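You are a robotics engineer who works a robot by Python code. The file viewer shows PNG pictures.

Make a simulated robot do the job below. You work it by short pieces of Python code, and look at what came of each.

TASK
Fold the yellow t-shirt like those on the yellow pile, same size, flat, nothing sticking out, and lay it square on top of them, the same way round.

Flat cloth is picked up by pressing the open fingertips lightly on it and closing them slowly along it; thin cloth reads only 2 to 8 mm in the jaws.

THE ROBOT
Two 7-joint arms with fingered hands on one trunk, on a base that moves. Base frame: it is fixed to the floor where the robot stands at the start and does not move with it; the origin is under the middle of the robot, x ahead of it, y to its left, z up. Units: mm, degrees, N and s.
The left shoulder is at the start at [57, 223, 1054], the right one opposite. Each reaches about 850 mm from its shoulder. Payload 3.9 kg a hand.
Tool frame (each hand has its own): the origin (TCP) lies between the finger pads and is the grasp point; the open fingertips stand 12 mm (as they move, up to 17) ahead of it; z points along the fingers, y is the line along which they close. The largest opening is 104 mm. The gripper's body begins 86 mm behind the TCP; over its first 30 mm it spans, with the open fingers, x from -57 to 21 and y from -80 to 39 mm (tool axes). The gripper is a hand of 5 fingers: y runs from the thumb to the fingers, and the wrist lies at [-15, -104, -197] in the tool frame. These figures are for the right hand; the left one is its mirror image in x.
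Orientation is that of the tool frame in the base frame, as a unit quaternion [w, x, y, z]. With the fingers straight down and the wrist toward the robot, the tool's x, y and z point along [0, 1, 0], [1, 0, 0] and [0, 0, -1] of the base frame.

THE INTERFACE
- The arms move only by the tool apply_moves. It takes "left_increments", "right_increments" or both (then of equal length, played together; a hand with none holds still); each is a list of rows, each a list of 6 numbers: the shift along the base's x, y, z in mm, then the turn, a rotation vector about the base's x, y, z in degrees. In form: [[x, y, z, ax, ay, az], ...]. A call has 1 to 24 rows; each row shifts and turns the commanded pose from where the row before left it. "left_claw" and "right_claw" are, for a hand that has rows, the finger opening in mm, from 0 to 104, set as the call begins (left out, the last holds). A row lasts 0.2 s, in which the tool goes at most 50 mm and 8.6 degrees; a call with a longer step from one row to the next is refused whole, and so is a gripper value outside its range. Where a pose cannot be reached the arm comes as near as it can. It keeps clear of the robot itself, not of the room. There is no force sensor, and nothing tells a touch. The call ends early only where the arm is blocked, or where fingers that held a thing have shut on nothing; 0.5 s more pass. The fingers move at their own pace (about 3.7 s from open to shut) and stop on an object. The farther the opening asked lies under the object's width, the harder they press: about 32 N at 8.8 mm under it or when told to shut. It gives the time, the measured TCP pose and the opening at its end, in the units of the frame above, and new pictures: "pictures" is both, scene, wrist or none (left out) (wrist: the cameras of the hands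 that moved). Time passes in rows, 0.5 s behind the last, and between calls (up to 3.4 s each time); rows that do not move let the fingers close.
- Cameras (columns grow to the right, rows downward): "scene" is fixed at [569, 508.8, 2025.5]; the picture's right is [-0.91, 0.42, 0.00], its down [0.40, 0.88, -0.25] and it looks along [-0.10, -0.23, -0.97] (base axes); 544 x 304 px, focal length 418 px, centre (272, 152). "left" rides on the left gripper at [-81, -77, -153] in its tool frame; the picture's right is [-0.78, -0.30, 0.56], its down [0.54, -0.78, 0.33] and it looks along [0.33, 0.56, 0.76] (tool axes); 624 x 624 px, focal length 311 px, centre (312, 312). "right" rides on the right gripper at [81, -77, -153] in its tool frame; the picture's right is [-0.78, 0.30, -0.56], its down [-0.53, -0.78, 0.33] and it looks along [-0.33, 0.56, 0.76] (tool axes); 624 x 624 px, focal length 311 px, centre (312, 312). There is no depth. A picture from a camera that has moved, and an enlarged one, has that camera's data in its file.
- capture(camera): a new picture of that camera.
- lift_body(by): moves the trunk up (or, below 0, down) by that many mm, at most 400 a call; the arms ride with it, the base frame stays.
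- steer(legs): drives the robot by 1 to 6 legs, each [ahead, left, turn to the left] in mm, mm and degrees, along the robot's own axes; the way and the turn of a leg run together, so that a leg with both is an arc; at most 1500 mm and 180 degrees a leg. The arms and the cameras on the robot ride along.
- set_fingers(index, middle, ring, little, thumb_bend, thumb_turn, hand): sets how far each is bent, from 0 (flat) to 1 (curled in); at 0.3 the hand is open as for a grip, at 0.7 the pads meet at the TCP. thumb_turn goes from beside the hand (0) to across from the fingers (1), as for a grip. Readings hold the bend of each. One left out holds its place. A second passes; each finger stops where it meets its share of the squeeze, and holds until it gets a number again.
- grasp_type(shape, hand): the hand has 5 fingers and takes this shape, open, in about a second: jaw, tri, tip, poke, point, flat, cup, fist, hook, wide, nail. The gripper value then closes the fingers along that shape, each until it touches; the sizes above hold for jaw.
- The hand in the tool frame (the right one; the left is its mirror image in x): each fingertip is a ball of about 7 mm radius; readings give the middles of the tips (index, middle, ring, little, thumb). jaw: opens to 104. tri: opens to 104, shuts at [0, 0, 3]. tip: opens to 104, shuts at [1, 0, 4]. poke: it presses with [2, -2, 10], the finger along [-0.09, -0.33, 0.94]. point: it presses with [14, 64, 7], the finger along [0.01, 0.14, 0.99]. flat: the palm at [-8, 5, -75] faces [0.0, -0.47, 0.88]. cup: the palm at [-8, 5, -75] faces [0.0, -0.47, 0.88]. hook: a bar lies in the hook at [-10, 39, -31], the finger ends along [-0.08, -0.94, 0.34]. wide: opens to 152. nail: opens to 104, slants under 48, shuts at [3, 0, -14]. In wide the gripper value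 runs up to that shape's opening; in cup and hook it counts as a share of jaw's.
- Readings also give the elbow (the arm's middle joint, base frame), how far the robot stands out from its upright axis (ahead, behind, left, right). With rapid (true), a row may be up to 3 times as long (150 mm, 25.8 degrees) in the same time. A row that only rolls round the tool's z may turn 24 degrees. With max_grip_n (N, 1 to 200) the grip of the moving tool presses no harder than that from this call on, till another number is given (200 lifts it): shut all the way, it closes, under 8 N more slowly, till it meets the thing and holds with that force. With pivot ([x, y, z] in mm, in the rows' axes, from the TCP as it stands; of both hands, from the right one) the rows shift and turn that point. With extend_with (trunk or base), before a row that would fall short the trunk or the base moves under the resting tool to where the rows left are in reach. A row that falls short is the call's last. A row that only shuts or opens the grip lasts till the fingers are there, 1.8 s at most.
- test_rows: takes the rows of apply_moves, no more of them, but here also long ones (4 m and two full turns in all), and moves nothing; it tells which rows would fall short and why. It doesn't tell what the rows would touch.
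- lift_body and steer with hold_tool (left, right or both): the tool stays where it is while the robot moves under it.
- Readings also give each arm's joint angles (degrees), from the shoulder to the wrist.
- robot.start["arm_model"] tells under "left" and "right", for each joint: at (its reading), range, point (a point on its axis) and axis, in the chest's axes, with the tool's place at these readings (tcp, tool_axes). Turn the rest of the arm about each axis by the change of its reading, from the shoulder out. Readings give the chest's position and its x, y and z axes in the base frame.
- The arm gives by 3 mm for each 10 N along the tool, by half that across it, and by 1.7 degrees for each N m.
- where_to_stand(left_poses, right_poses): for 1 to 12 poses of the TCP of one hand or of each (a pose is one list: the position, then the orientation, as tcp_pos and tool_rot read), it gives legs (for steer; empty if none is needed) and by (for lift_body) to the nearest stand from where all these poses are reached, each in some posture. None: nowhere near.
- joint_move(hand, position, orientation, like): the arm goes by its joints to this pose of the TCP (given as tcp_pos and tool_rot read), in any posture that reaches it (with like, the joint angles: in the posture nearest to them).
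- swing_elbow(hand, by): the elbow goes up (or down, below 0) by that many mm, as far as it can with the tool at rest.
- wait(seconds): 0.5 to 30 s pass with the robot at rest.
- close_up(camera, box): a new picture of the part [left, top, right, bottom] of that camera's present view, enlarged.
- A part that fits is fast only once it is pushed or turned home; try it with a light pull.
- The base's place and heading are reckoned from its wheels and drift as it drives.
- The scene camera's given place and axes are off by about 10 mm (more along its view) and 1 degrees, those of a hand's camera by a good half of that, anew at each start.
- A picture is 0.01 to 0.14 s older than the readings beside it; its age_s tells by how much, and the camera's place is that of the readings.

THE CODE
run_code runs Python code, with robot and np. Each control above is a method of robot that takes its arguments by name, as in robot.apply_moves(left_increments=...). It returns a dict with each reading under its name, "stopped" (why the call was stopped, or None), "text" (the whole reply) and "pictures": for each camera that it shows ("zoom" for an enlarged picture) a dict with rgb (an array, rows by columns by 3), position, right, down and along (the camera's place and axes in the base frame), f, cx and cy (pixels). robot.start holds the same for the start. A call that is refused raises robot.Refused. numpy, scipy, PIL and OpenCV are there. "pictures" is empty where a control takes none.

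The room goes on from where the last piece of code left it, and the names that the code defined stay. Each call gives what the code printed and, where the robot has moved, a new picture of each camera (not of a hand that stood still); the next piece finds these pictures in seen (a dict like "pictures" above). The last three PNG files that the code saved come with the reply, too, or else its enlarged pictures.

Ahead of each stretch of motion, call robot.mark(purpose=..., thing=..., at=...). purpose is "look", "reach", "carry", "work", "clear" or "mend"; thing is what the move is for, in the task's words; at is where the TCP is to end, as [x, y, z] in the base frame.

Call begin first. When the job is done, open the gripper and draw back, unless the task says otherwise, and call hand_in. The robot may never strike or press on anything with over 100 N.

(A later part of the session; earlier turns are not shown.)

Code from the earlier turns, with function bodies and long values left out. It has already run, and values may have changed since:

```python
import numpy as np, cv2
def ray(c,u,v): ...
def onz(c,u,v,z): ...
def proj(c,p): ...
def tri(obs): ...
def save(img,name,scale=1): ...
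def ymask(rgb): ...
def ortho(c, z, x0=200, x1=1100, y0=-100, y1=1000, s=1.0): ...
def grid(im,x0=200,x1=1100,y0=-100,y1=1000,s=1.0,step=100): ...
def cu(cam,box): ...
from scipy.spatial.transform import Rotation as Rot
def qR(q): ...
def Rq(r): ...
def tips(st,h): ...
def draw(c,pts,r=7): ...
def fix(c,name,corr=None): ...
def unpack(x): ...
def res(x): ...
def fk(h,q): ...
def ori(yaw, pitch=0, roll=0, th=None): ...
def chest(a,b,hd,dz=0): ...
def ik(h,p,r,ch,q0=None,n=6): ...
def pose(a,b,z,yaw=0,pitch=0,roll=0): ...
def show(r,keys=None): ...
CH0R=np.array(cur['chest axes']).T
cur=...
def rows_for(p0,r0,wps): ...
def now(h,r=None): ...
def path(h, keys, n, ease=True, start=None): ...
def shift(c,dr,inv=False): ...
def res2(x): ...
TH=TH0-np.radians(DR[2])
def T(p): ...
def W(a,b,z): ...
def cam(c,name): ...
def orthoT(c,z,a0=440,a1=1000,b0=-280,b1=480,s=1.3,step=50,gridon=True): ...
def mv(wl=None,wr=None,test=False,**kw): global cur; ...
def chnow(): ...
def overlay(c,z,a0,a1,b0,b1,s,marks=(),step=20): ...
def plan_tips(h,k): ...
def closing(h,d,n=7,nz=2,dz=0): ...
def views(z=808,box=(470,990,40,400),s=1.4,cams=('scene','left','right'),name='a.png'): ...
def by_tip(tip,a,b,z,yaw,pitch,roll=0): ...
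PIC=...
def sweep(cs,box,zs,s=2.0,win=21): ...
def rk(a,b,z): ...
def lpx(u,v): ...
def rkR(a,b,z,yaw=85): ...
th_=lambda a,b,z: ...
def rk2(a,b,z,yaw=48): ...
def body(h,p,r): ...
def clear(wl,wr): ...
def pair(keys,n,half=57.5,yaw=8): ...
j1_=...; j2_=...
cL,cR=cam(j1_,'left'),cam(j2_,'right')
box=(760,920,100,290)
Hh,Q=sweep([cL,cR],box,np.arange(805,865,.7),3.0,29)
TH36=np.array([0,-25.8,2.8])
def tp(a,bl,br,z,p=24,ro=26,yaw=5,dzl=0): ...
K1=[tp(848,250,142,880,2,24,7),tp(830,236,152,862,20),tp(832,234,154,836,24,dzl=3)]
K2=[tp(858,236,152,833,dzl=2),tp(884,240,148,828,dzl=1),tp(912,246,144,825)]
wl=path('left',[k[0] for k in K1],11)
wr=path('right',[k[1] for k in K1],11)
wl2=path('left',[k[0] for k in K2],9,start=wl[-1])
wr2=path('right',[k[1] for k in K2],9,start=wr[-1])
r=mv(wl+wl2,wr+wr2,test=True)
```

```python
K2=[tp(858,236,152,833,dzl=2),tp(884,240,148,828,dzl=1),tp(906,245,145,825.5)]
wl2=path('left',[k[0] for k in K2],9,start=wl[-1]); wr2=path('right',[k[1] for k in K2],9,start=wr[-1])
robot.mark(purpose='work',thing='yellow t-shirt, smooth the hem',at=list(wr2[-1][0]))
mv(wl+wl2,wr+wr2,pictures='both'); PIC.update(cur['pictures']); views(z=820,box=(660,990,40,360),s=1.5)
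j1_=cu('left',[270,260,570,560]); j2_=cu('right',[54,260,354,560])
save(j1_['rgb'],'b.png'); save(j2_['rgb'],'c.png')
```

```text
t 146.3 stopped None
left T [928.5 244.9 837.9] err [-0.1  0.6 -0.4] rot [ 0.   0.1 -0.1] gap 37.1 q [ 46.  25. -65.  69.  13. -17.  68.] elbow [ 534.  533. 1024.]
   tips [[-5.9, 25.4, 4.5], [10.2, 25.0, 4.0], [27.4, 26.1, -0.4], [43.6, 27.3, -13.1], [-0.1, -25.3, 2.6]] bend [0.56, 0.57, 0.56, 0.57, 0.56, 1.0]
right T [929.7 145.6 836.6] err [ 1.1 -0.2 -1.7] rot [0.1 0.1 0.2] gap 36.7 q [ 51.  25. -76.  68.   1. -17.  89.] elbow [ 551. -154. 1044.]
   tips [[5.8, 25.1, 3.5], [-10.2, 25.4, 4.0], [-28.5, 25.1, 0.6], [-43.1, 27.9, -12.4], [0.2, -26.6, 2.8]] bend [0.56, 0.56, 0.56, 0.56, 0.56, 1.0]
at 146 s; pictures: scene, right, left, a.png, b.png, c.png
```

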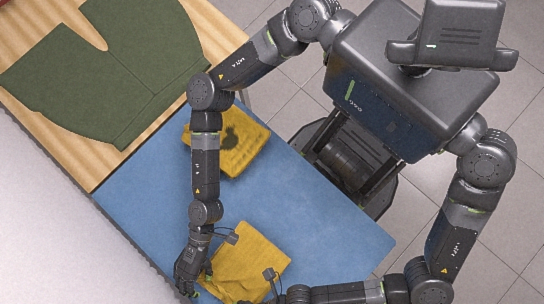

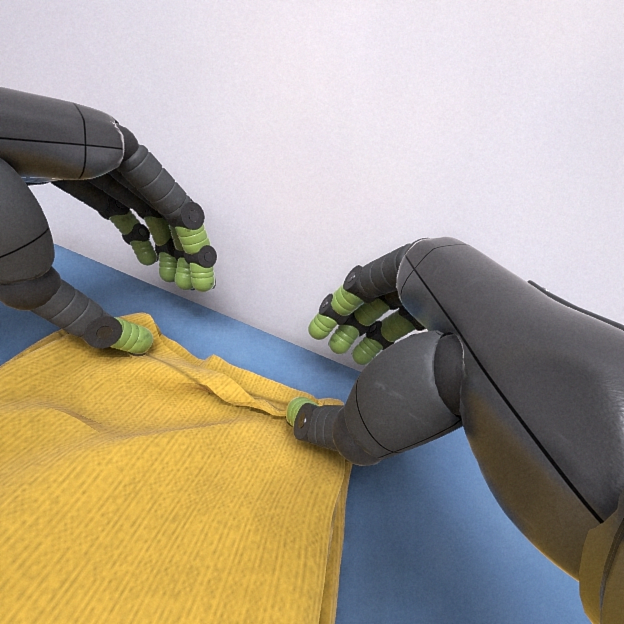

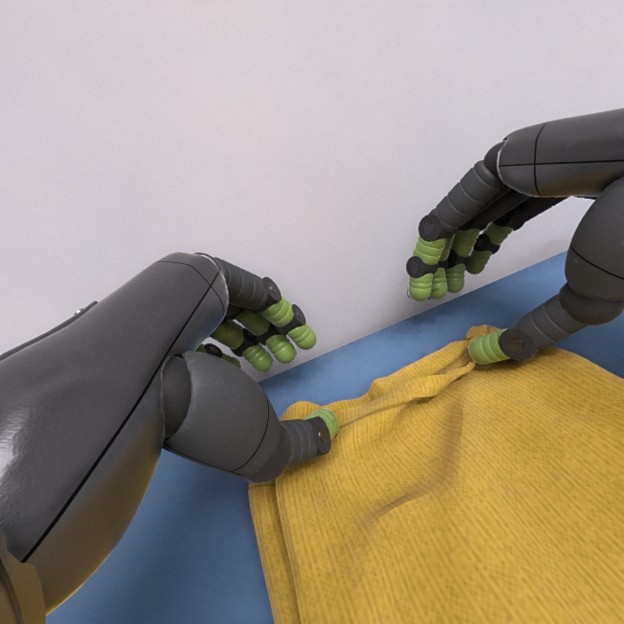

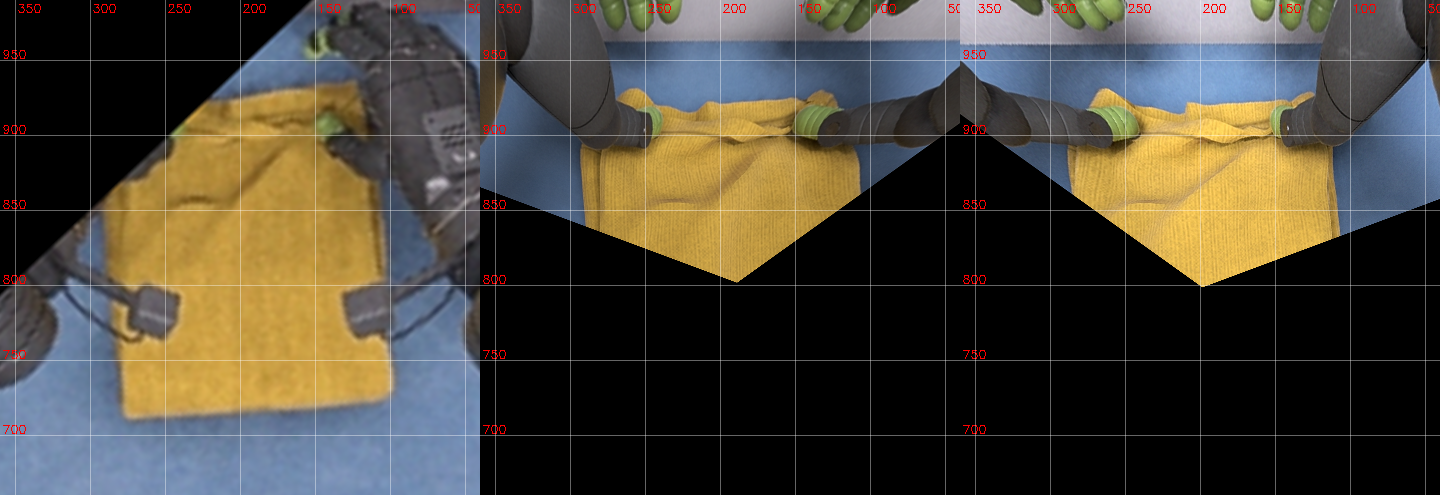

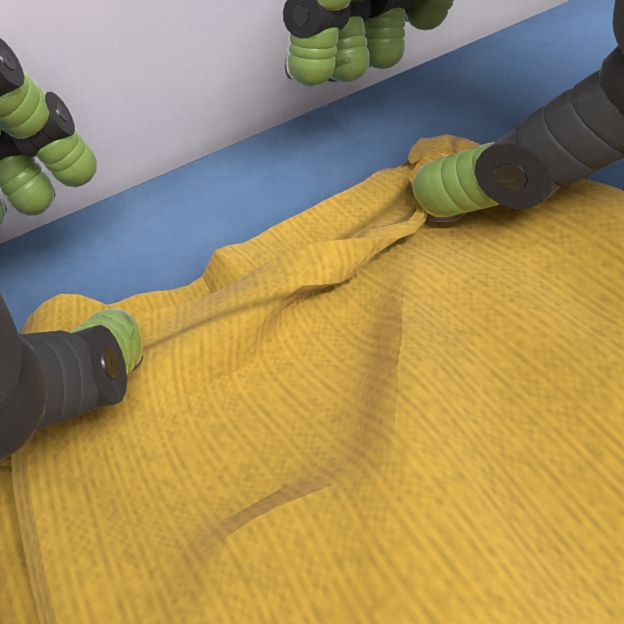

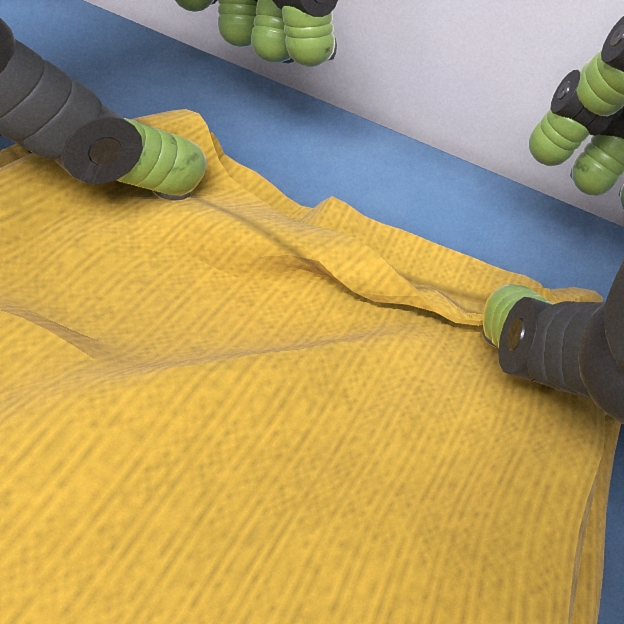

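```python
TH12=np.array([0,-13.5,3.])
k=(by_tip(TH12,927,247,825,-5,26,24),by_tip(TH12,928,143,825.5,5,26,-24)); print(np.round(k))
wl=path('left',[k[0]],5,ease=False); wr=path('right',[k[1]],5,ease=False)
wl+=path('left',[(930,250,862,-6,22,24),(880,256,900,-8,14,22)],6,start=wl[-1]); wr+=path('right',[(930,140,862,6,22,-24),(880,134,900,8,14,-22)],6,start=wr[-1])
print(clear(wl,wr)); r=mv(wl,wr,test=True)
if 'short' not in r['text']:
    mv(wl,wr,left_claw=12,right_claw=12,pictures='both'); PIC.update(cur['pictures']); views(z=820,box=(660,990,40,360),s=1.5)
    j1_=cu('left',[270,280,614,624]); j2_=cu('right',[10,280,354,624])
    save(j1_['rgb'],'b.png'); save(j2_['rgb'],'c.png')
```

```text
[[938. 247. 833.  -5.  26.  24.]
 [939. 143. 834.   5.  26. -24.]]
[67. 65. 64. 63. 62. 65. 70. 73. 74. 75. 75.]
every row is in reach
t 149.7 stopped None
left T [880.1 256.9 899. ] err [ 0.1  0.9 -1. ] rot [0.1 0.1 0. ] gap 10.5 q [ 58.  36. -76.  89.  31. -36.  67.] elbow [ 547.  587. 1088.]
   tips [[-6.1, 12.4, 4.0], [11.5, 12.9, 4.5], [26.6, 15.0, -0.5], [42.4, 15.7, -12.2], [-0.4, -13.8, 2.1]] bend [0.65, 0.66, 0.65, 0.65, 0.66, 1.0]
right T [881.1 134.1 899.8] err [ 1.1  0.1 -0.2] rot [-0. -0. -0.] gap 9.4 q [ 70.  35. -94.  88.  26. -31.  86.] elbow [ 574. -204. 1136.]
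   tips [[5.8, 12.9, 4.7], [-10.5, 13.1, 4.6], [-28.5, 13.6, 0.5], [-43.0, 15.0, -12.1], [0.1, -13.9, 4.0]] bend [0.65, 0.66, 0.65, 0.65, 0.67, 1.0]
at 150 s; pictures: scene, right, left, a.png, b.png, c.png
```

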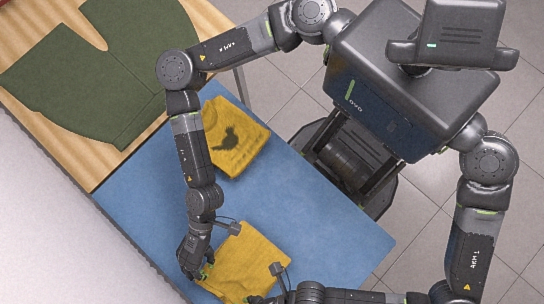

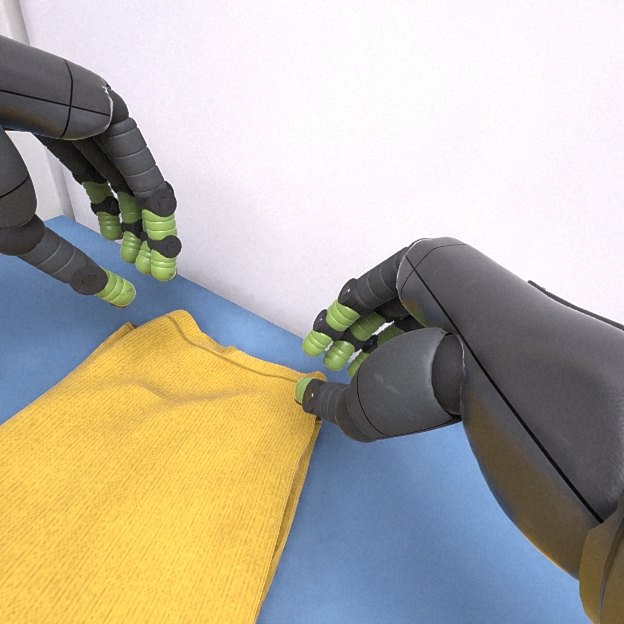

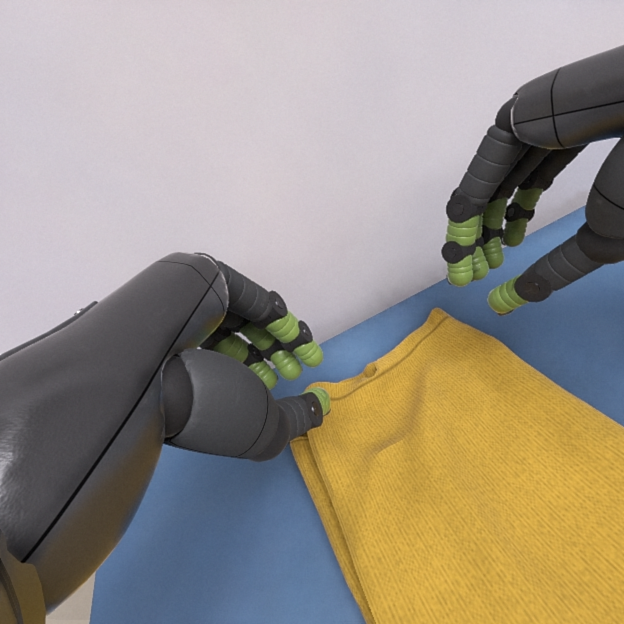

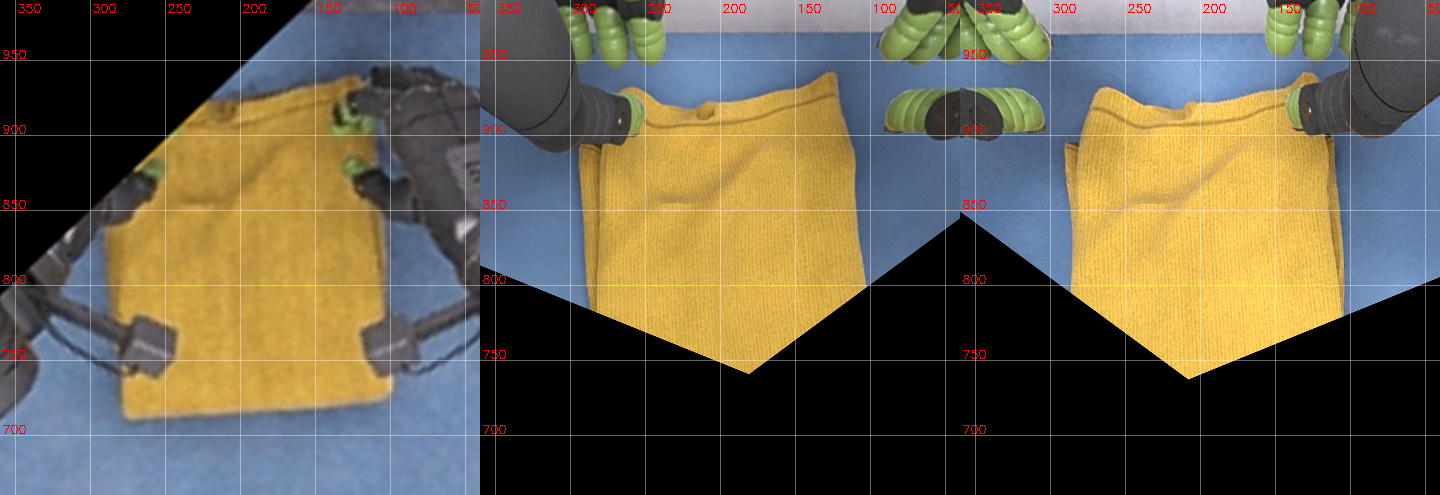

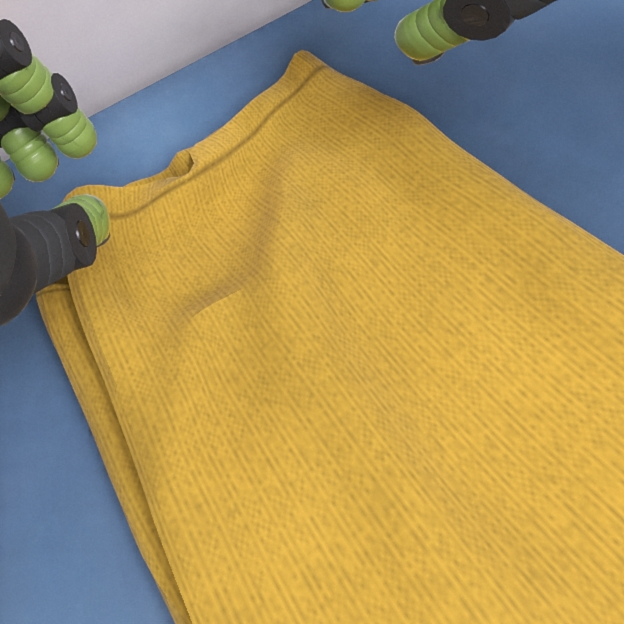

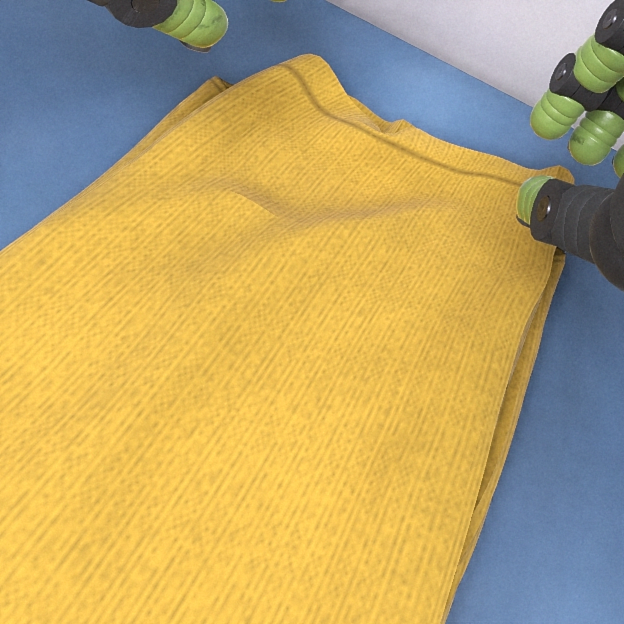

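```python
def fold_pose(a,b,z,psi,phi,half=60,dR=10,rR=8,dL=15,rL=8):
    t=np.array([-np.sin(np.radians(psi)),np.cos(np.radians(psi))])
    return ((a+half*t[0],b+half*t[1],z,psi-180+dL,-phi,-rL),(a-half*t[0],b-half*t[1],z,psi+dR,phi,-rR))
TR=[(700,189,860,3.5,40),(726,190,821,3.5,40),(735,185,880,10,25),(720,150,960,30,12),(690,70,1040,55,4),(650,-80,1090,80,0),(600,-255,1085,95.7,0),(600,-255,1025,95.7,0),(592,-175,1000,95.7,-10),(582,-80,940,95.7,-25),(575,-12,875,95.7,-40)]
ch=chnow()
for kw in (dict(dL=0,dR=0,rL=0,rR=0),dict(dL=15,dR=10,rL=8,rR=8)):
    ql=np.array([70,30,-90,80,90,-60,-100.]); qr=np.array(cur['right_joint angles']); print(kw)
    for k in TR:
        l,r_=fold_pose(*k,**kw)
        ql,el,ebl=ik('left',W(*l[:3]),ori(*l[3:]),ch,ql,1); qr,er,ebr=ik('right',W(*r_[:3]),ori(*r_[3:]),ch,qr,1)
        print(k,np.round(ql).astype(int),round(el),np.round(ebl).astype(int),'|',np.round(qr).astype(int),round(er),np.round(ebr).astype(int),clear([(W(*l[:3]),ori(*l[3:]))],[(W(*r_[:3]),ori(*r_[3:]))]))
```

```text
{'dL': 0, 'dR': 0, 'rL': 0, 'rR': 0}
(700, 189, 860, 3.5, 40) [  74   24 -100  106   68  -78  -91] 0 [ 608  523 1146] | [ 34  33 -91 115 -45 -82  95] 0 [ 469 -196  994] [37.]
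(726, 190, 821, 3.5, 40) [ 68  22 -97  97  64 -77 -98] 0 [ 599  515 1114] | [ 25  30 -80 105 -49 -70  95] 0 [ 439 -181  968] [37.]
(735, 185, 880, 10, 25) [  76   20  -94   88   88  -83 -102] 0 [ 617  504 1154] | [ 21  29 -56 118 -16 -66  58] 0 [ 426 -179  961] [37.]
(720, 150, 960, 30, 12) [ 82  19 -88  88 106 -85 -82] 0 [ 626  496 1186] | [ 41  41 -52 122  33 -67  35] 0 [ 489 -239 1046] [37.]
(690, 70, 1040, 55, 4) [ 84  13 -80  94 108 -75 -46] 0 [ 635  462 1202] | [ 62  54 -55 115  80 -66  -1] 0 [ 497 -293 1146] [37.]
(650, -80, 1090, 80, 0) [ 94 -10 -83  85  96 -59  -6] 0 [ 631  332 1254] | [ 78  68 -64 102 115 -79 -47] 0 [ 447 -335 1212] [37.]
(600, -255, 1085, 95.7, 0) [ 93 -21 -90  81  74 -38  27] 97 [ 611  273 1245] | [ 86  80 -76  85 126 -98 -85] 0 [ 386 -356 1232] [37.]
(600, -255, 1025, 95.7, 0) [ 78 -21 -90  81  62 -40  25] 97 [ 605  273 1172] | [ 69  80 -67  86 123 -92 -90] 0 [ 382 -357 1214] [37.]
(592, -175, 1000, 95.7, -10) [ 74 -21 -90  85  54 -48  28] 15 [ 599  273 1152] | [ 69  78 -69 106 111 -82 -71] 0 [ 394 -353 1209] [37.]
(582, -80, 940, 95.7, -25) [ 48   0 -86 106  30 -44  22] 0 [ 556  388 1015] | [ 74  63 -84 119  87 -77 -42] 0 [ 470 -320 1188] [37.]
(575, -12, 875, 95.7, -40) [ 30  18 -83 108  30 -16   1] 0 [470 490 958] | [ 75  42 -99 116  70 -81 -19] 0 [ 559 -240 1161] [37.]
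{'dL': 15, 'dR': 10, 'rL': 8, 'rR': 8}
(700, 189, 860, 3.5, 40) [ 71  27 -96 108  64 -76 -82] 0 [ 595  540 1131] | [ 36  43 -91 117 -47 -59 104] 0 [ 458 -245 1026] [54.]
(726, 190, 821, 3.5, 40) [ 65  25 -93  99  61 -74 -89] 0 [ 587  531 1101] | [ 28  39 -81 106 -52 -50 106] 0 [ 439 -227  999] [54.]
(735, 185, 880, 10, 25) [ 73  26 -91  93  86 -76 -93] 0 [ 604  533 1146] | [ 31  42 -64 117  -3 -46  65] 0 [ 450 -240 1016] [54.]
(720, 150, 960, 30, 12) [ 78  26 -84  98  99 -75 -69] 0 [ 609  535 1171] | [ 50  49 -61 115  56 -49  23] 0 [ 494 -271 1093] [55.]
(690, 70, 1040, 55, 4) [ 83  18 -80 107  92 -66 -26] 0 [ 628  492 1199] | [ 68  53 -61 104  99 -66 -18] 0 [ 509 -289 1161] [56.]
(650, -80, 1090, 80, 0) [ 99 -10 -87  94  77 -59  23] 0 [ 628  331 1280] | [ 85  62 -74  91 123 -89 -56] 0 [ 481 -318 1223] [56.]
(600, -255, 1085, 95.7, 0) [ 93 -21 -90  86  58 -45  48] 111 [ 611  273 1250] | [  98   73  -92   78  128 -107  -91] 0 [ 427 -344 1248] [56.]
(600, -255, 1025, 95.7, 0) [ 77 -21 -90  86  44 -49  44] 110 [ 602  273 1163] | [  86   73  -87   78  124 -102  -95] 0 [ 426 -344 1225] [56.]
(592, -175, 1000, 95.7, -10) [ 68 -21 -90  93  30 -62  47] 36 [ 589  273 1122] | [ 82  72 -83  99 115 -90 -76] 0 [ 432 -342 1217] [56.]
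(582, -80, 940, 95.7, -25) [ 39  -6 -89 110  -2 -64  38] 0 [514 357 981] | [ 79  59 -90 113  94 -81 -49] 0 [ 494 -307 1196] [57.]
(575, -12, 875, 95.7, -40) [ 21  15 -87 113 -31 -35  47] 0 [424 473 932] | [  77   39 -100  111   77  -82  -27] 0 [ 569 -229 1167] [58.]
at 150 s; pictures: none, as the robot has not moved
```

```python
def chest2(a,b,hd):
    Rz=Rot.from_euler('z',np.degrees(TH)+hd,degrees=True).as_matrix()
    return W(a,b,0)+Rz@np.array([-29.7,0,1234.]),Rz@CH0R
print('base now',T(list(cur['robot x, y, heading'][:2])+[0]),cur['robot x, y, heading'],np.degrees(TH),cur['stands out'])
for stn in [(298,45,0),(298,100,-12),(270,60,-5)]:
    ch=chest2(*stn); ql=np.array([70,30,-90,80,90,-60,-100.]); qr=np.array(cur['right_joint angles']); print(stn)
    for k in TR:
        l,r_=fold_pose(*k,dL=0,dR=0,rL=0,rR=0)
        ql,el,ebl=ik('left',W(*l[:3]),ori(*l[3:]),ch,ql,1); qr,er,ebr=ik('right',W(*r_[:3]),ori(*r_[3:]),ch,qr,1)
        print('  ',np.round(ql).astype(int),round(el),np.round(ebl).astype(int),'|',np.round(qr).astype(int),round(er),np.round(ebr).astype(int))
```

```text
base now [298.77230384 187.73587625   0.        ] [203.6, 287.0, 22.0] 22.16814558784154 [630.0, 340.0, 470.0, 460.0]
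(298, 45, 0)
   [  69   48  -94  114   66  -77 -108] 0 [ 524  497 1149] | [ 36   7 -92  97 -42 -88  91] 0 [ 495 -201  966]
   [  64   45  -92  104   64  -74 -113] 0 [ 528  482 1125] | [ 30   6 -85  87 -48 -77  93] 0 [ 471 -192  950]
   [  78   41  -96   96   90  -82 -115] 0 [ 560  466 1174] | [ 29   6 -66 101 -25 -74  62] 0 [ 470 -197  950]
   [ 83  40 -90  97 109 -87 -95] 0 [ 569  461 1200] | [ 44  14 -58 110  18 -78  38] 0 [ 536 -246 1008]
   [ 84  36 -80 107 114 -79 -56] 0 [ 581  444 1205] | [ 63  29 -57 110  62 -75  15] 0 [ 574 -326 1110]
   [ 89  14 -78 109  96 -64  -6] 0 [ 629  328 1229] | [ 76  50 -62 108 102 -75 -24] 0 [ 527 -420 1189]
   [ 98 -19 -87  87  82 -56  26] 0 [ 608  141 1277] | [ 79  73 -68 105 123 -85 -62] 0 [ 422 -488 1219]
   [ 86 -19 -89  87  70 -59  26] 0 [ 609  140 1210] | [ 66  73 -63 105 118 -80 -66] 0 [ 416 -488 1195]
   [ 72   0 -87 112  52 -57  31] 0 [ 619  245 1133] | [ 75  62 -76 115 103 -74 -46] 0 [ 472 -461 1195]
   [ 43  26 -80 127  38 -43  11] 0 [ 516  390 1014] | [ 80  39 -91 115  83 -75 -20] 0 [ 569 -373 1186]
   [ 24  43 -75 120  87 -14 -55] 0 [ 412  473 1002] | [  79   16 -102  102   75  -80   -7] 0 [ 620 -252 1164]
(298, 100, -12)
   [ 66  54 -93 121  62 -79 -94] 0 [ 592  521 1145] | [ 36   9 -93 100 -42 -77  89] 0 [ 439 -195  969]
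   [ 60  51 -90 112  60 -75 -99] 0 [ 590  511 1122] | [ 30   7 -86  89 -48 -67  90] 0 [ 416 -177  951]
   [  72   50  -90  105   87  -82 -103] 0 [ 613  501 1162] | [ 33   7 -71 101 -17 -67  59] 0 [ 432 -182  961]
   [ 80  49 -87 106 107 -83 -83] 0 [ 624  494 1193] | [ 51  15 -65 106  28 -69  35] 0 [ 495 -239 1037]
   [ 81  42 -77 113 109 -75 -44] 0 [ 643  463 1198] | [ 71  26 -66 102  73 -67   3] 0 [ 516 -305 1140]
   [ 90  17 -79 110  90 -63   5] 0 [ 681  323 1233] | [ 84  41 -71  95 109 -76 -39] 0 [ 472 -372 1210]
   [ 97 -17 -87  80  79 -59  30] 0 [ 626  136 1270] | [ 88  57 -78  87 124 -91 -75] 0 [ 395 -422 1230]
   [ 86 -17 -88  80  68 -59  30] 0 [ 628  136 1211] | [ 78  57 -75  88 120 -87 -78] 0 [ 391 -421 1199]
   [ 73   0 -86 108  47 -60  39] 0 [ 656  232 1138] | [ 80  51 -80 102 107 -79 -60] 0 [ 423 -405 1199]
   [ 40  23 -78 127  24 -48  25] 0 [ 573  382 1000] | [ 81  34 -92 107  87 -76 -34] 0 [ 500 -341 1189]
   [ 19  40 -73 122  19 -11  10] 0 [480 490 988] | [  78   13 -102   99   75  -81  -19] 0 [ 558 -240 1162]
(270, 60, -5)
   [  69   50  -93  111   67  -77 -107] 0 [ 527  499 1150] | [ 32   6 -84  94 -45 -76  85] 0 [ 429 -193  955]
   [  64   47  -91  102   65  -73 -112] 0 [ 532  483 1127] | [ 29   3 -80  83 -49 -67  89] 0 [ 417 -178  946]
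   [  77   43  -94   93   90  -82 -115] 0 [ 561  467 1174] | [ 32   4 -66  95 -20 -68  59] 0 [ 437 -185  959]
   [ 83  42 -90  94 109 -87 -95] 0 [ 569  461 1200] | [ 47  11 -58 102  22 -73  32] 0 [ 498 -233 1018]
   [ 83  38 -79 104 113 -79 -56] 0 [ 581  443 1204] | [ 67  24 -60 100  66 -71   6] 0 [ 532 -309 1121]
   [ 88  17 -78 106  95 -65  -7] 0 [ 623  327 1225] | [ 82  43 -69  96 105 -75 -33] 0 [ 492 -395 1205]
   [ 96 -16 -87  82  82 -58  23] 0 [ 595  143 1268] | [ 85  62 -74  92 122 -88 -68] 0 [ 408 -458 1223]
   [ 86 -16 -88  83  71 -58  23] 0 [ 596  143 1209] | [ 75  62 -70  93 118 -84 -71] 0 [ 403 -458 1194]
   [ 73   3 -85 108  53 -56  29] 0 [ 610  247 1135] | [ 79  53 -79 104 105 -77 -53] 0 [ 445 -434 1195]
   [ 44  27 -77 124  39 -42  12] 0 [ 518  390 1017] | [ 81  34 -91 106  87 -75 -29] 0 [ 524 -354 1188]
   [ 29  44 -79 118  82  -7 -46] 0 [ 441  479 1017] | [  78   12 -101   94   76  -81  -16] 0 [ 570 -243 1162]
at 150 s; pictures: none, as the robot has not moved
```

```python
robot.mark(purpose='reach',thing='folded yellow t-shirt',at=list(W(880,-6,900)))
cur=robot.steer(legs=[[-5,-140,0]]); show(cur); print(cur['text'][:200]); print('base',T(list(cur['robot x, y, heading'][:2])+[0]))
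CMD={h:now(h) for h in('left','right')}
```

```text
t 151.5 stopped None
left T [873.7 116.3 899.8] gap 10.5 q [57.6, 35.8, -75.6, 89.6, 31.1, -35.9, 67.0] elbow [ 541.  448. 1088.]
right T [875.9  -5.9 899.6] gap 9.4 q [70.3, 34.6, -94.4, 88.5, 26.1, -31.1, 85.6] elbow [ 570. -344. 1136.]
base [253.6, 157.8, 22.3] chest [228.4, 145.3, 1234.1] [[0.9258, 0.3779, -0.0098], [-0.3779, 0.9259, 0.0011], [0.0095, 0.0027, 1.0]] [-348.0, 43.0]
time: 151.5
left_tcp_pos: [763.0, 437.8, 899.8]
left_tool_rot: [0.221, 0.616, 0.756, -0.021]
left_finger_gap: 10.5
left_shape: jaw
left_bend: [0.65, 0.66, 0.65, 0.65, 0.66, 1.0]
left_fingertips: [[-6.
base [296.32581295  49.21997578   0.        ]
at 152 s; pictures: scene, right, left
```

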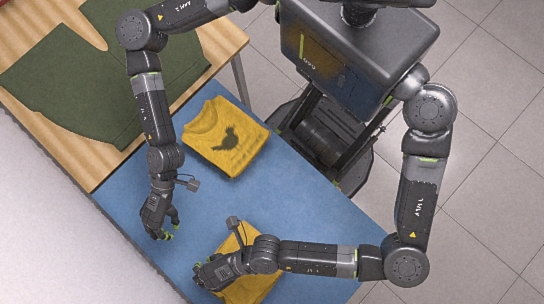

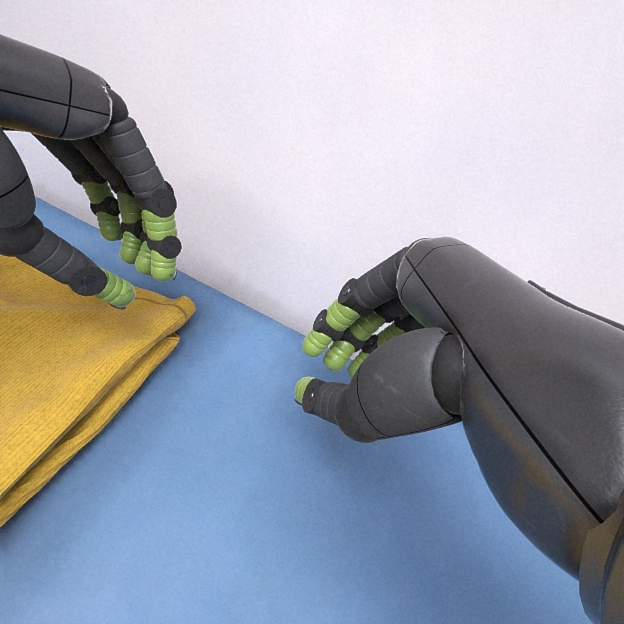

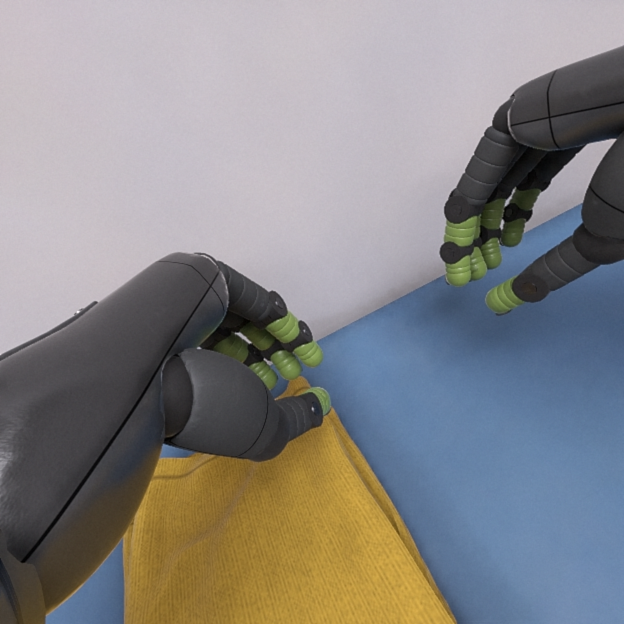

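```python
kl=[(805,225,930,-62,0,8),(730,262,915,-120,-20,0),(672,250,868,-176.5,-36,0)]
kr=[(790,35,915,6,22,-14),(672,127,862,3.5,36,0)]
wl=path('left',kl,24,ease=False); wr=path('right',kr,24)
print(max(np.linalg.norm(r[3:]) for r in rows_for(*CMD['left'],wl)),clear(wl,wr)); r=mv(wl,wr,test=True)
```

```text
7.380155319868688 [ 97. 112. 124. 133. 141. 145. 144. 140. 136. 133. 130. 124. 113. 103.
  94.  85.  77.  70.  65.  61.  59.  51.  43.  39.]
every row is in reach
at 152 s; pictures: scene
```

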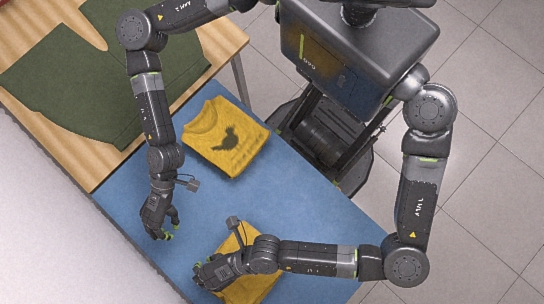

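```python
robot.mark(purpose='reach',thing='folded yellow t-shirt, fold edge',at=list(wr[-1][0]))
mv(wl,wr,left_claw=36,right_claw=36,pictures='both'); PIC.update(cur['pictures']); views(z=815,box=(620,960,40,340),s=1.6)
print(np.round([T(p) for p in tips(cur,'left')])); print(np.round([T(p) for p in tips(cur,'right')]))
```

```text
t 157.5 stopped None
left T [671.8 251.6 868. ] err [-0.2  1.6  0. ] rot [-0.  -0.1  0.2] gap 34.3 q [  80.   48. -106.  116.   74.  -73. -104.] elbow [ 536.  500. 1186.]
   tips [[-6.2, 25.3, 4.5], [10.8, 25.1, 3.4], [27.0, 25.5, 0.2], [41.7, 27.2, -12.1], [0.0, -25.8, 3.1]] bend [0.56, 0.56, 0.56, 0.56, 0.57, 1.0]
right T [672.4 127.6 861.4] err [ 0.4  0.6 -0.6] rot [-0.2  0.1 -0.1] gap 33.5 q [  46.    7. -104.  104.  -30.  -99.   98.] elbow [ 534. -194.  999.]
   tips [[5.5, 24.9, 3.7], [-12.0, 25.2, 4.2], [-28.2, 25.1, 0.7], [-42.5, 28.1, -11.9], [-1.6, -25.9, 3.1]] bend [0.56, 0.56, 0.56, 0.56, 0.57, 1.0]
[[654. 257. 849.]
 [654. 240. 850.]
 [653. 223. 853.]
 [645. 208. 862.]
 [694. 253. 881.]]
[[694. 134. 873.]
 [696. 117. 873.]
 [695. 101. 876.]
 [691.  86. 888.]
 [653. 125. 844.]]
at 157 s; pictures: scene, right, left, a.png
```

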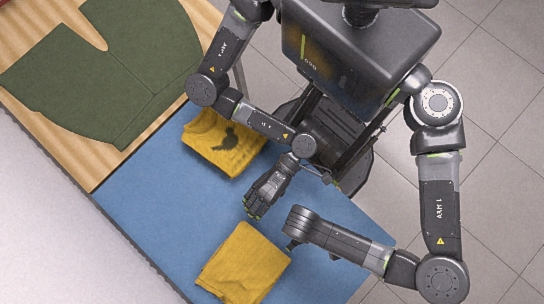

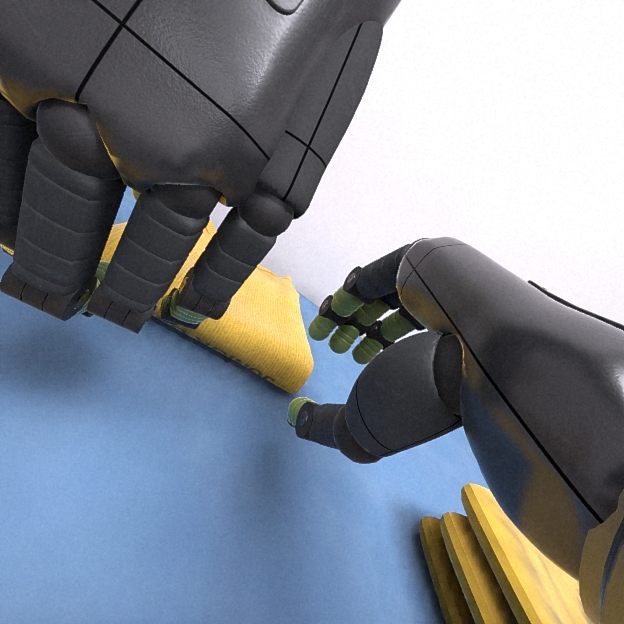

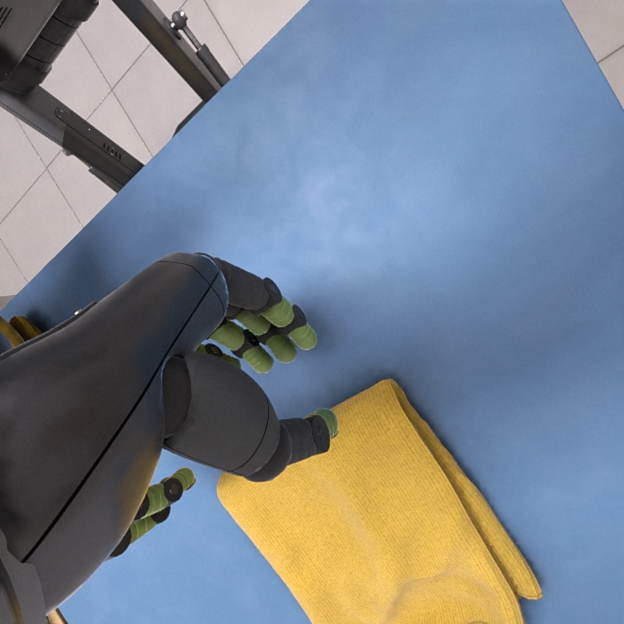

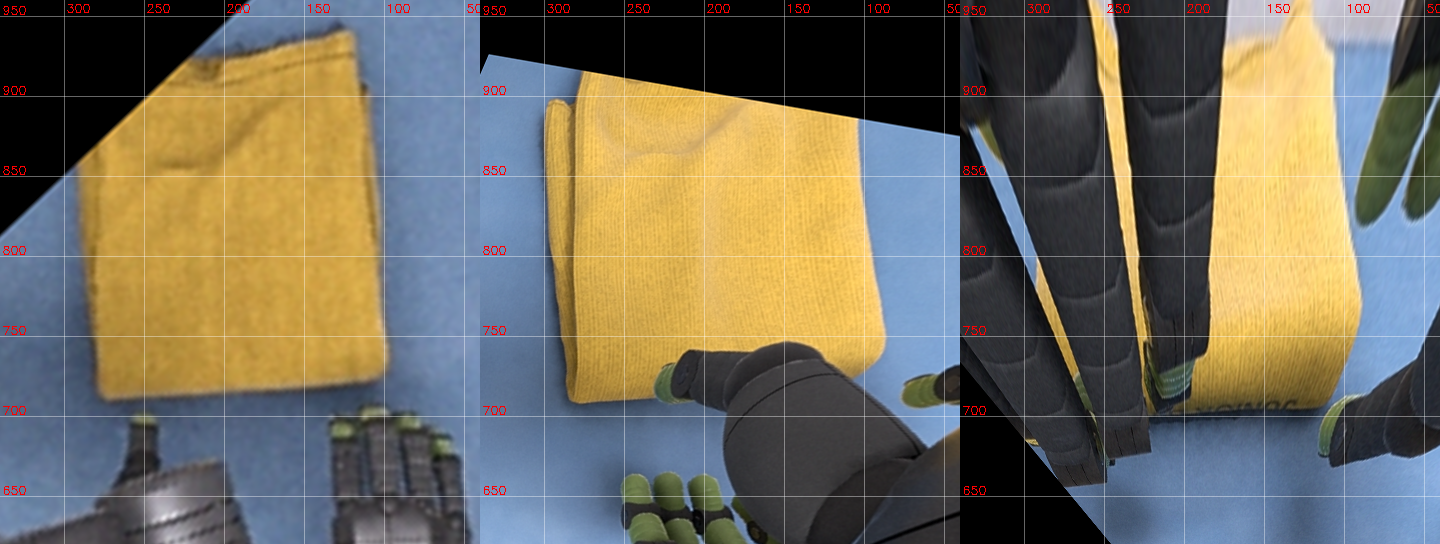

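```python
k1_=cu('scene',[225,185,335,247]); cS=cam(k1_,'scene')
save(draw(cS,np.r_[tips(cur,'left'),tips(cur,'right')]),'a.png',2)
k2_=cu('right',[180,260,340,420]); k3_=cu('left',[200,350,470,620])
save(k2_['rgb'],'b.png')
box=(690,800,90,300)
Hh,Q=sweep([cam(k3_,'left'),cS],box,np.arange(803,850,.7),2.5,31)
print('   ',' '.join('%4d'%b for b in range(290,90,-10)))
for a in range(790,695,-8):
    print(a,' '.join(('%4d'%Hh[int((800-a)*2.5),int((300-b)*2.5)] if Q[int((800-a)*2.5),int((300-b)*2.5)]>.5 else '   .') for b in range(290,90,-10)))
cR=cam(k2_,'right')
save(draw(cR,[W(724+d,100+0,z) for d,z in[(0,802),(0,815),(0,830),(10,835),(20,835),(30,835)]],r=1),'c.png')
```

```text
290  280  270  260  250  240  230  220  210  200  190  180  170  160  150  140  130  120  110  100
790    .    .    .    .    .    .    .    .    .    .    .    .    .    .    .    .    .  828    .    .
782    .    .    .    .    .    .    .    .    .    .    .    .    .    .    .    .    .    .    .  825
774    .    .    .    .    .    .    .    .    .    .    .    .    .    .    .    .    .    .    .  826
766    .    .    .    .    .    .    .    .    .    .    .    .    .    .    .    .    .    .    .  826
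758    .    .    .    .    .    .    .    .    .    .    .    .    .    .    .    .    .    .  827  826
750    .    .    .    .    .    .    .    .    .    .    .    .    .    .    .    .    .    .    .  826
742    .    .    .    .    .    .    .    .    .    .    .    .    .    .    .    .    .    .    .  826
734    .    .    .    .    .    .    .    .    .    .    .    .    .    .    .    .    .    .    .    .
726    .    .    .    .    .    .    .    .    .    .    .    .    .    .    .    .    .    .    .  847
718    .    .    .    .    .    .    .    .    .    .    .    .    .    .    .    .    .    .    .  847
710    .    .    .    .    .    .    .    .    .    .    .    .    .    .    .    .    .    .    .    .
702    .    .    .    .    .    .    .    .    .    .    .    .    .    .    .    .    .    .    .    .
at 157 s; pictures: a.png, b.png, c.png
```

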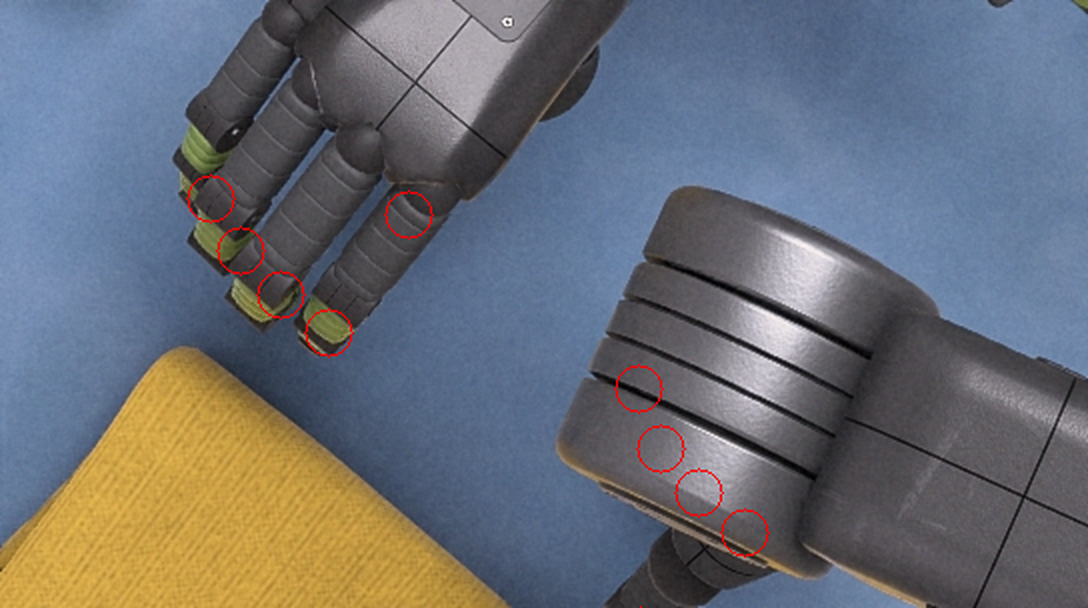

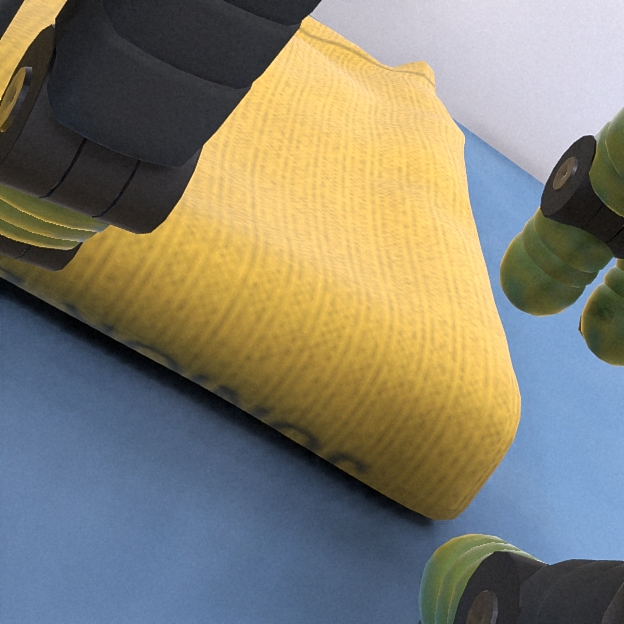

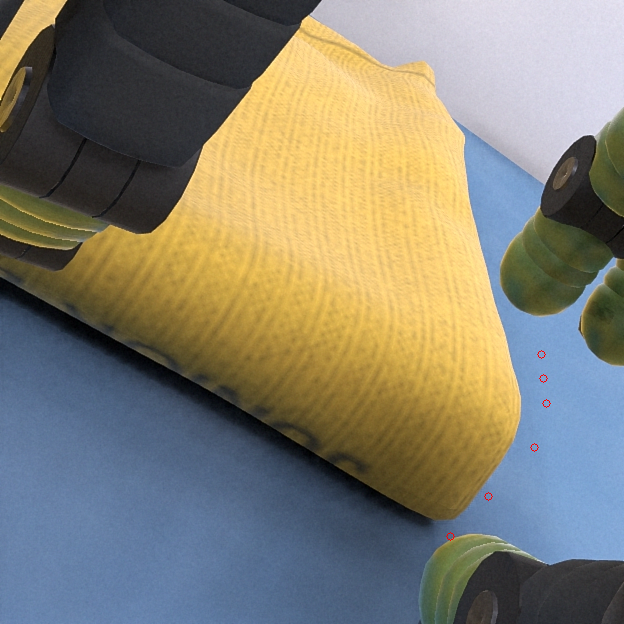

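```python
kl=[(702,252.5,833,-176.5,-42,0),(724.5,253,831,-176.5,-42,0)]
kr=[(711,130.5,832,3.5,42,0),(734,131.5,830.5,3.5,42,0)]
wl=path('left',kl,8); wr=path('right',kr,8)
print(clear(wl,wr)); r=mv(wl,wr,test=True)
robot.mark(purpose='reach',thing='folded yellow t-shirt, fold edge',at=list(wr[-1][0]))
if 'short' not in r['text']:
    mv(wl,wr,pictures='both'); PIC.update(cur['pictures'])
    print(np.round([T(p) for p in tips(cur,'left')])); print(np.round([T(p) for p in tips(cur,'right')]))
    save(cu('right',[140,260,380,500])['rgb'],'b.png'); save(cu('left',[220,280,420,480])['rgb'],'c.png')
```

```text
[39. 39. 39. 39. 39. 39. 39. 39.]
every row is in reach
t 159.4 stopped None
left T [724.2 254.7 830.8] err [-0.3  1.7 -0.2] rot [-0.   0.1  0.3] gap 34.3 q [  76.   44. -106.  106.   66.  -67. -107.] elbow [ 545.  485. 1167.]
   tips [[-6.2, 25.3, 4.5], [10.8, 25.1, 3.4], [27.0, 25.5, 0.2], [41.7, 27.2, -12.1], [0.0, -25.8, 3.1]] bend [0.56, 0.56, 0.56, 0.56, 0.57, 1.0]
right T [734.  132.2 829.6] err [-0.   0.7 -0.9] rot [-0.1  0.  -0.3] gap 33.5 q [  46.    5. -104.   88.  -34.  -89.  105.] elbow [ 537. -183. 1001.]
   tips [[5.5, 24.9, 3.7], [-12.0, 25.2, 4.2], [-28.2, 25.1, 0.7], [-42.5, 28.1, -11.9], [-1.6, -25.9, 3.1]] bend [0.56, 0.56, 0.56, 0.56, 0.57, 1.0]
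[[708. 260. 811.]
 [709. 243. 812.]
 [707. 226. 814.]
 [699. 211. 822.]
 [745. 256. 846.]]
[[755. 139. 843.]
 [756. 121. 843.]
 [755. 105. 846.]
 [749.  91. 857.]
 [717. 130. 810.]]
at 159 s; pictures: scene, right, left, b.png, c.png
```

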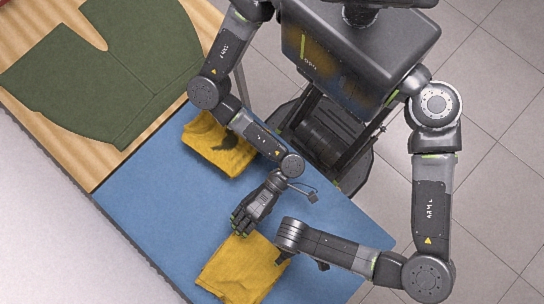

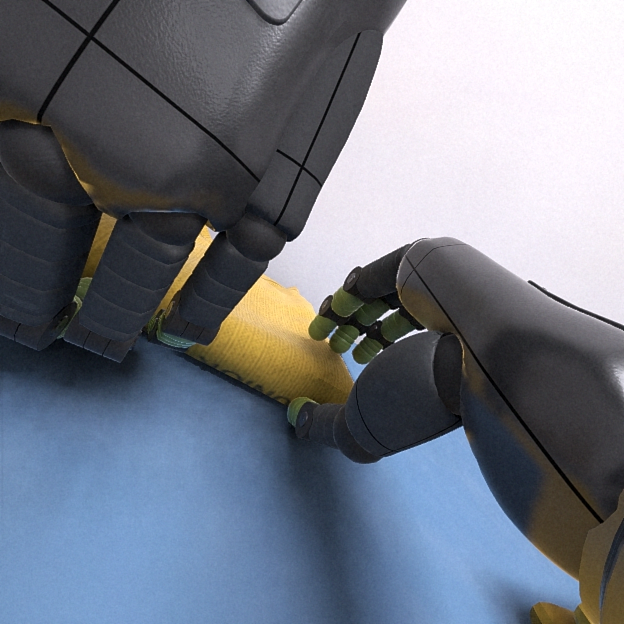

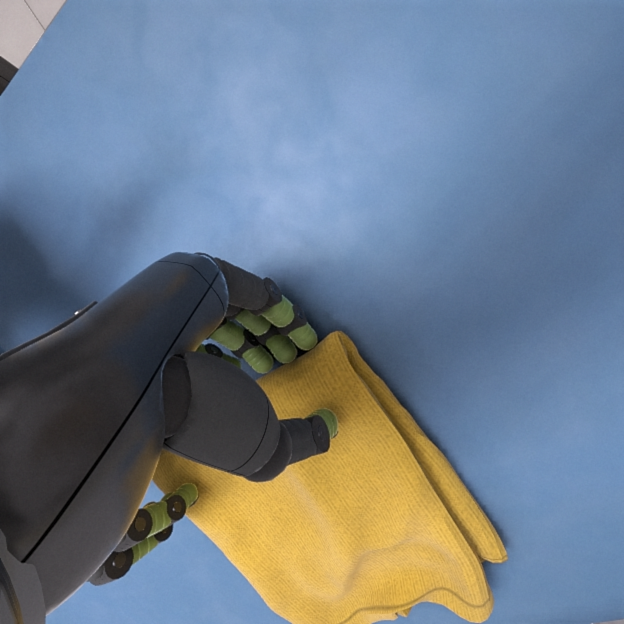

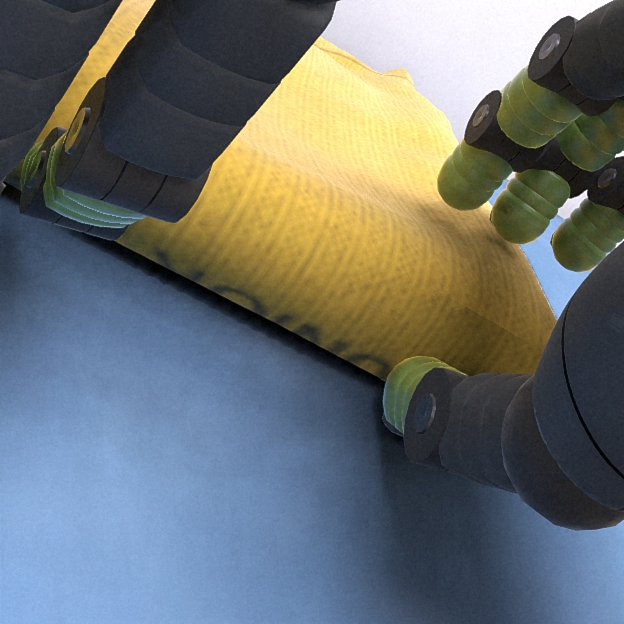

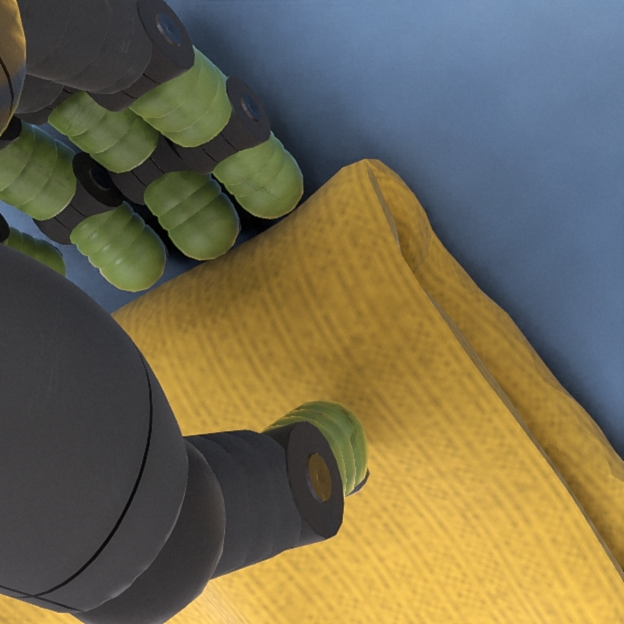

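```python
wl=[];wr=[]
for i in range(8):
    u=min(1,max(0,(i+0.5)/6)); v=min(1,(i+1)/3)
    wl.append((W(724.5-2*v,253,831-10.5*u),ori(-176.5,-42,0))); wr.append((W(734-3*v,131.5,830.5-9.5*u),ori(3.5,42,0)))
mv(wl,wr,left_claw=0,right_claw=0,pictures='both'); PIC.update(cur['pictures'])
save(cu('right',[140,260,380,500])['rgb'],'b.png'); save(cu('left',[220,280,420,480])['rgb'],'c.png')
```

```text
t 161.9 stopped None
left T [722.  254.7 820.2] err [-0.5  1.7 -0.3] rot [-0.1  0.1  0.3] gap 0.0 q [  75.   43. -107.  105.   65.  -66. -106.] elbow [ 546.  483. 1161.]
   tips [[-7.3, 1.2, 4.0], [10.9, 4.2, 4.0], [28.4, 1.1, 0.3], [42.0, 2.5, -12.0], [2.2, -8.6, 3.7]] bend [0.7, 0.71, 0.72, 0.72, 0.7, 1.0]
right T [731.2 132.4 820.9] err [ 0.2  0.9 -0.1] rot [-0.1  0.1 -0.1] gap 0.0 q [  45.    5. -105.   86.  -35.  -88.  106.] elbow [ 533. -182.  998.]
   tips [[6.6, 9.2, 5.3], [-13.2, 7.0, 4.8], [-26.9, 0.8, 1.1], [-42.1, 2.3, -11.8], [1.0, -10.2, 3.6]] bend [0.66, 0.69, 0.71, 0.72, 0.7, 1.0]
at 162 s; pictures: scene, right, left, b.png, c.png
```

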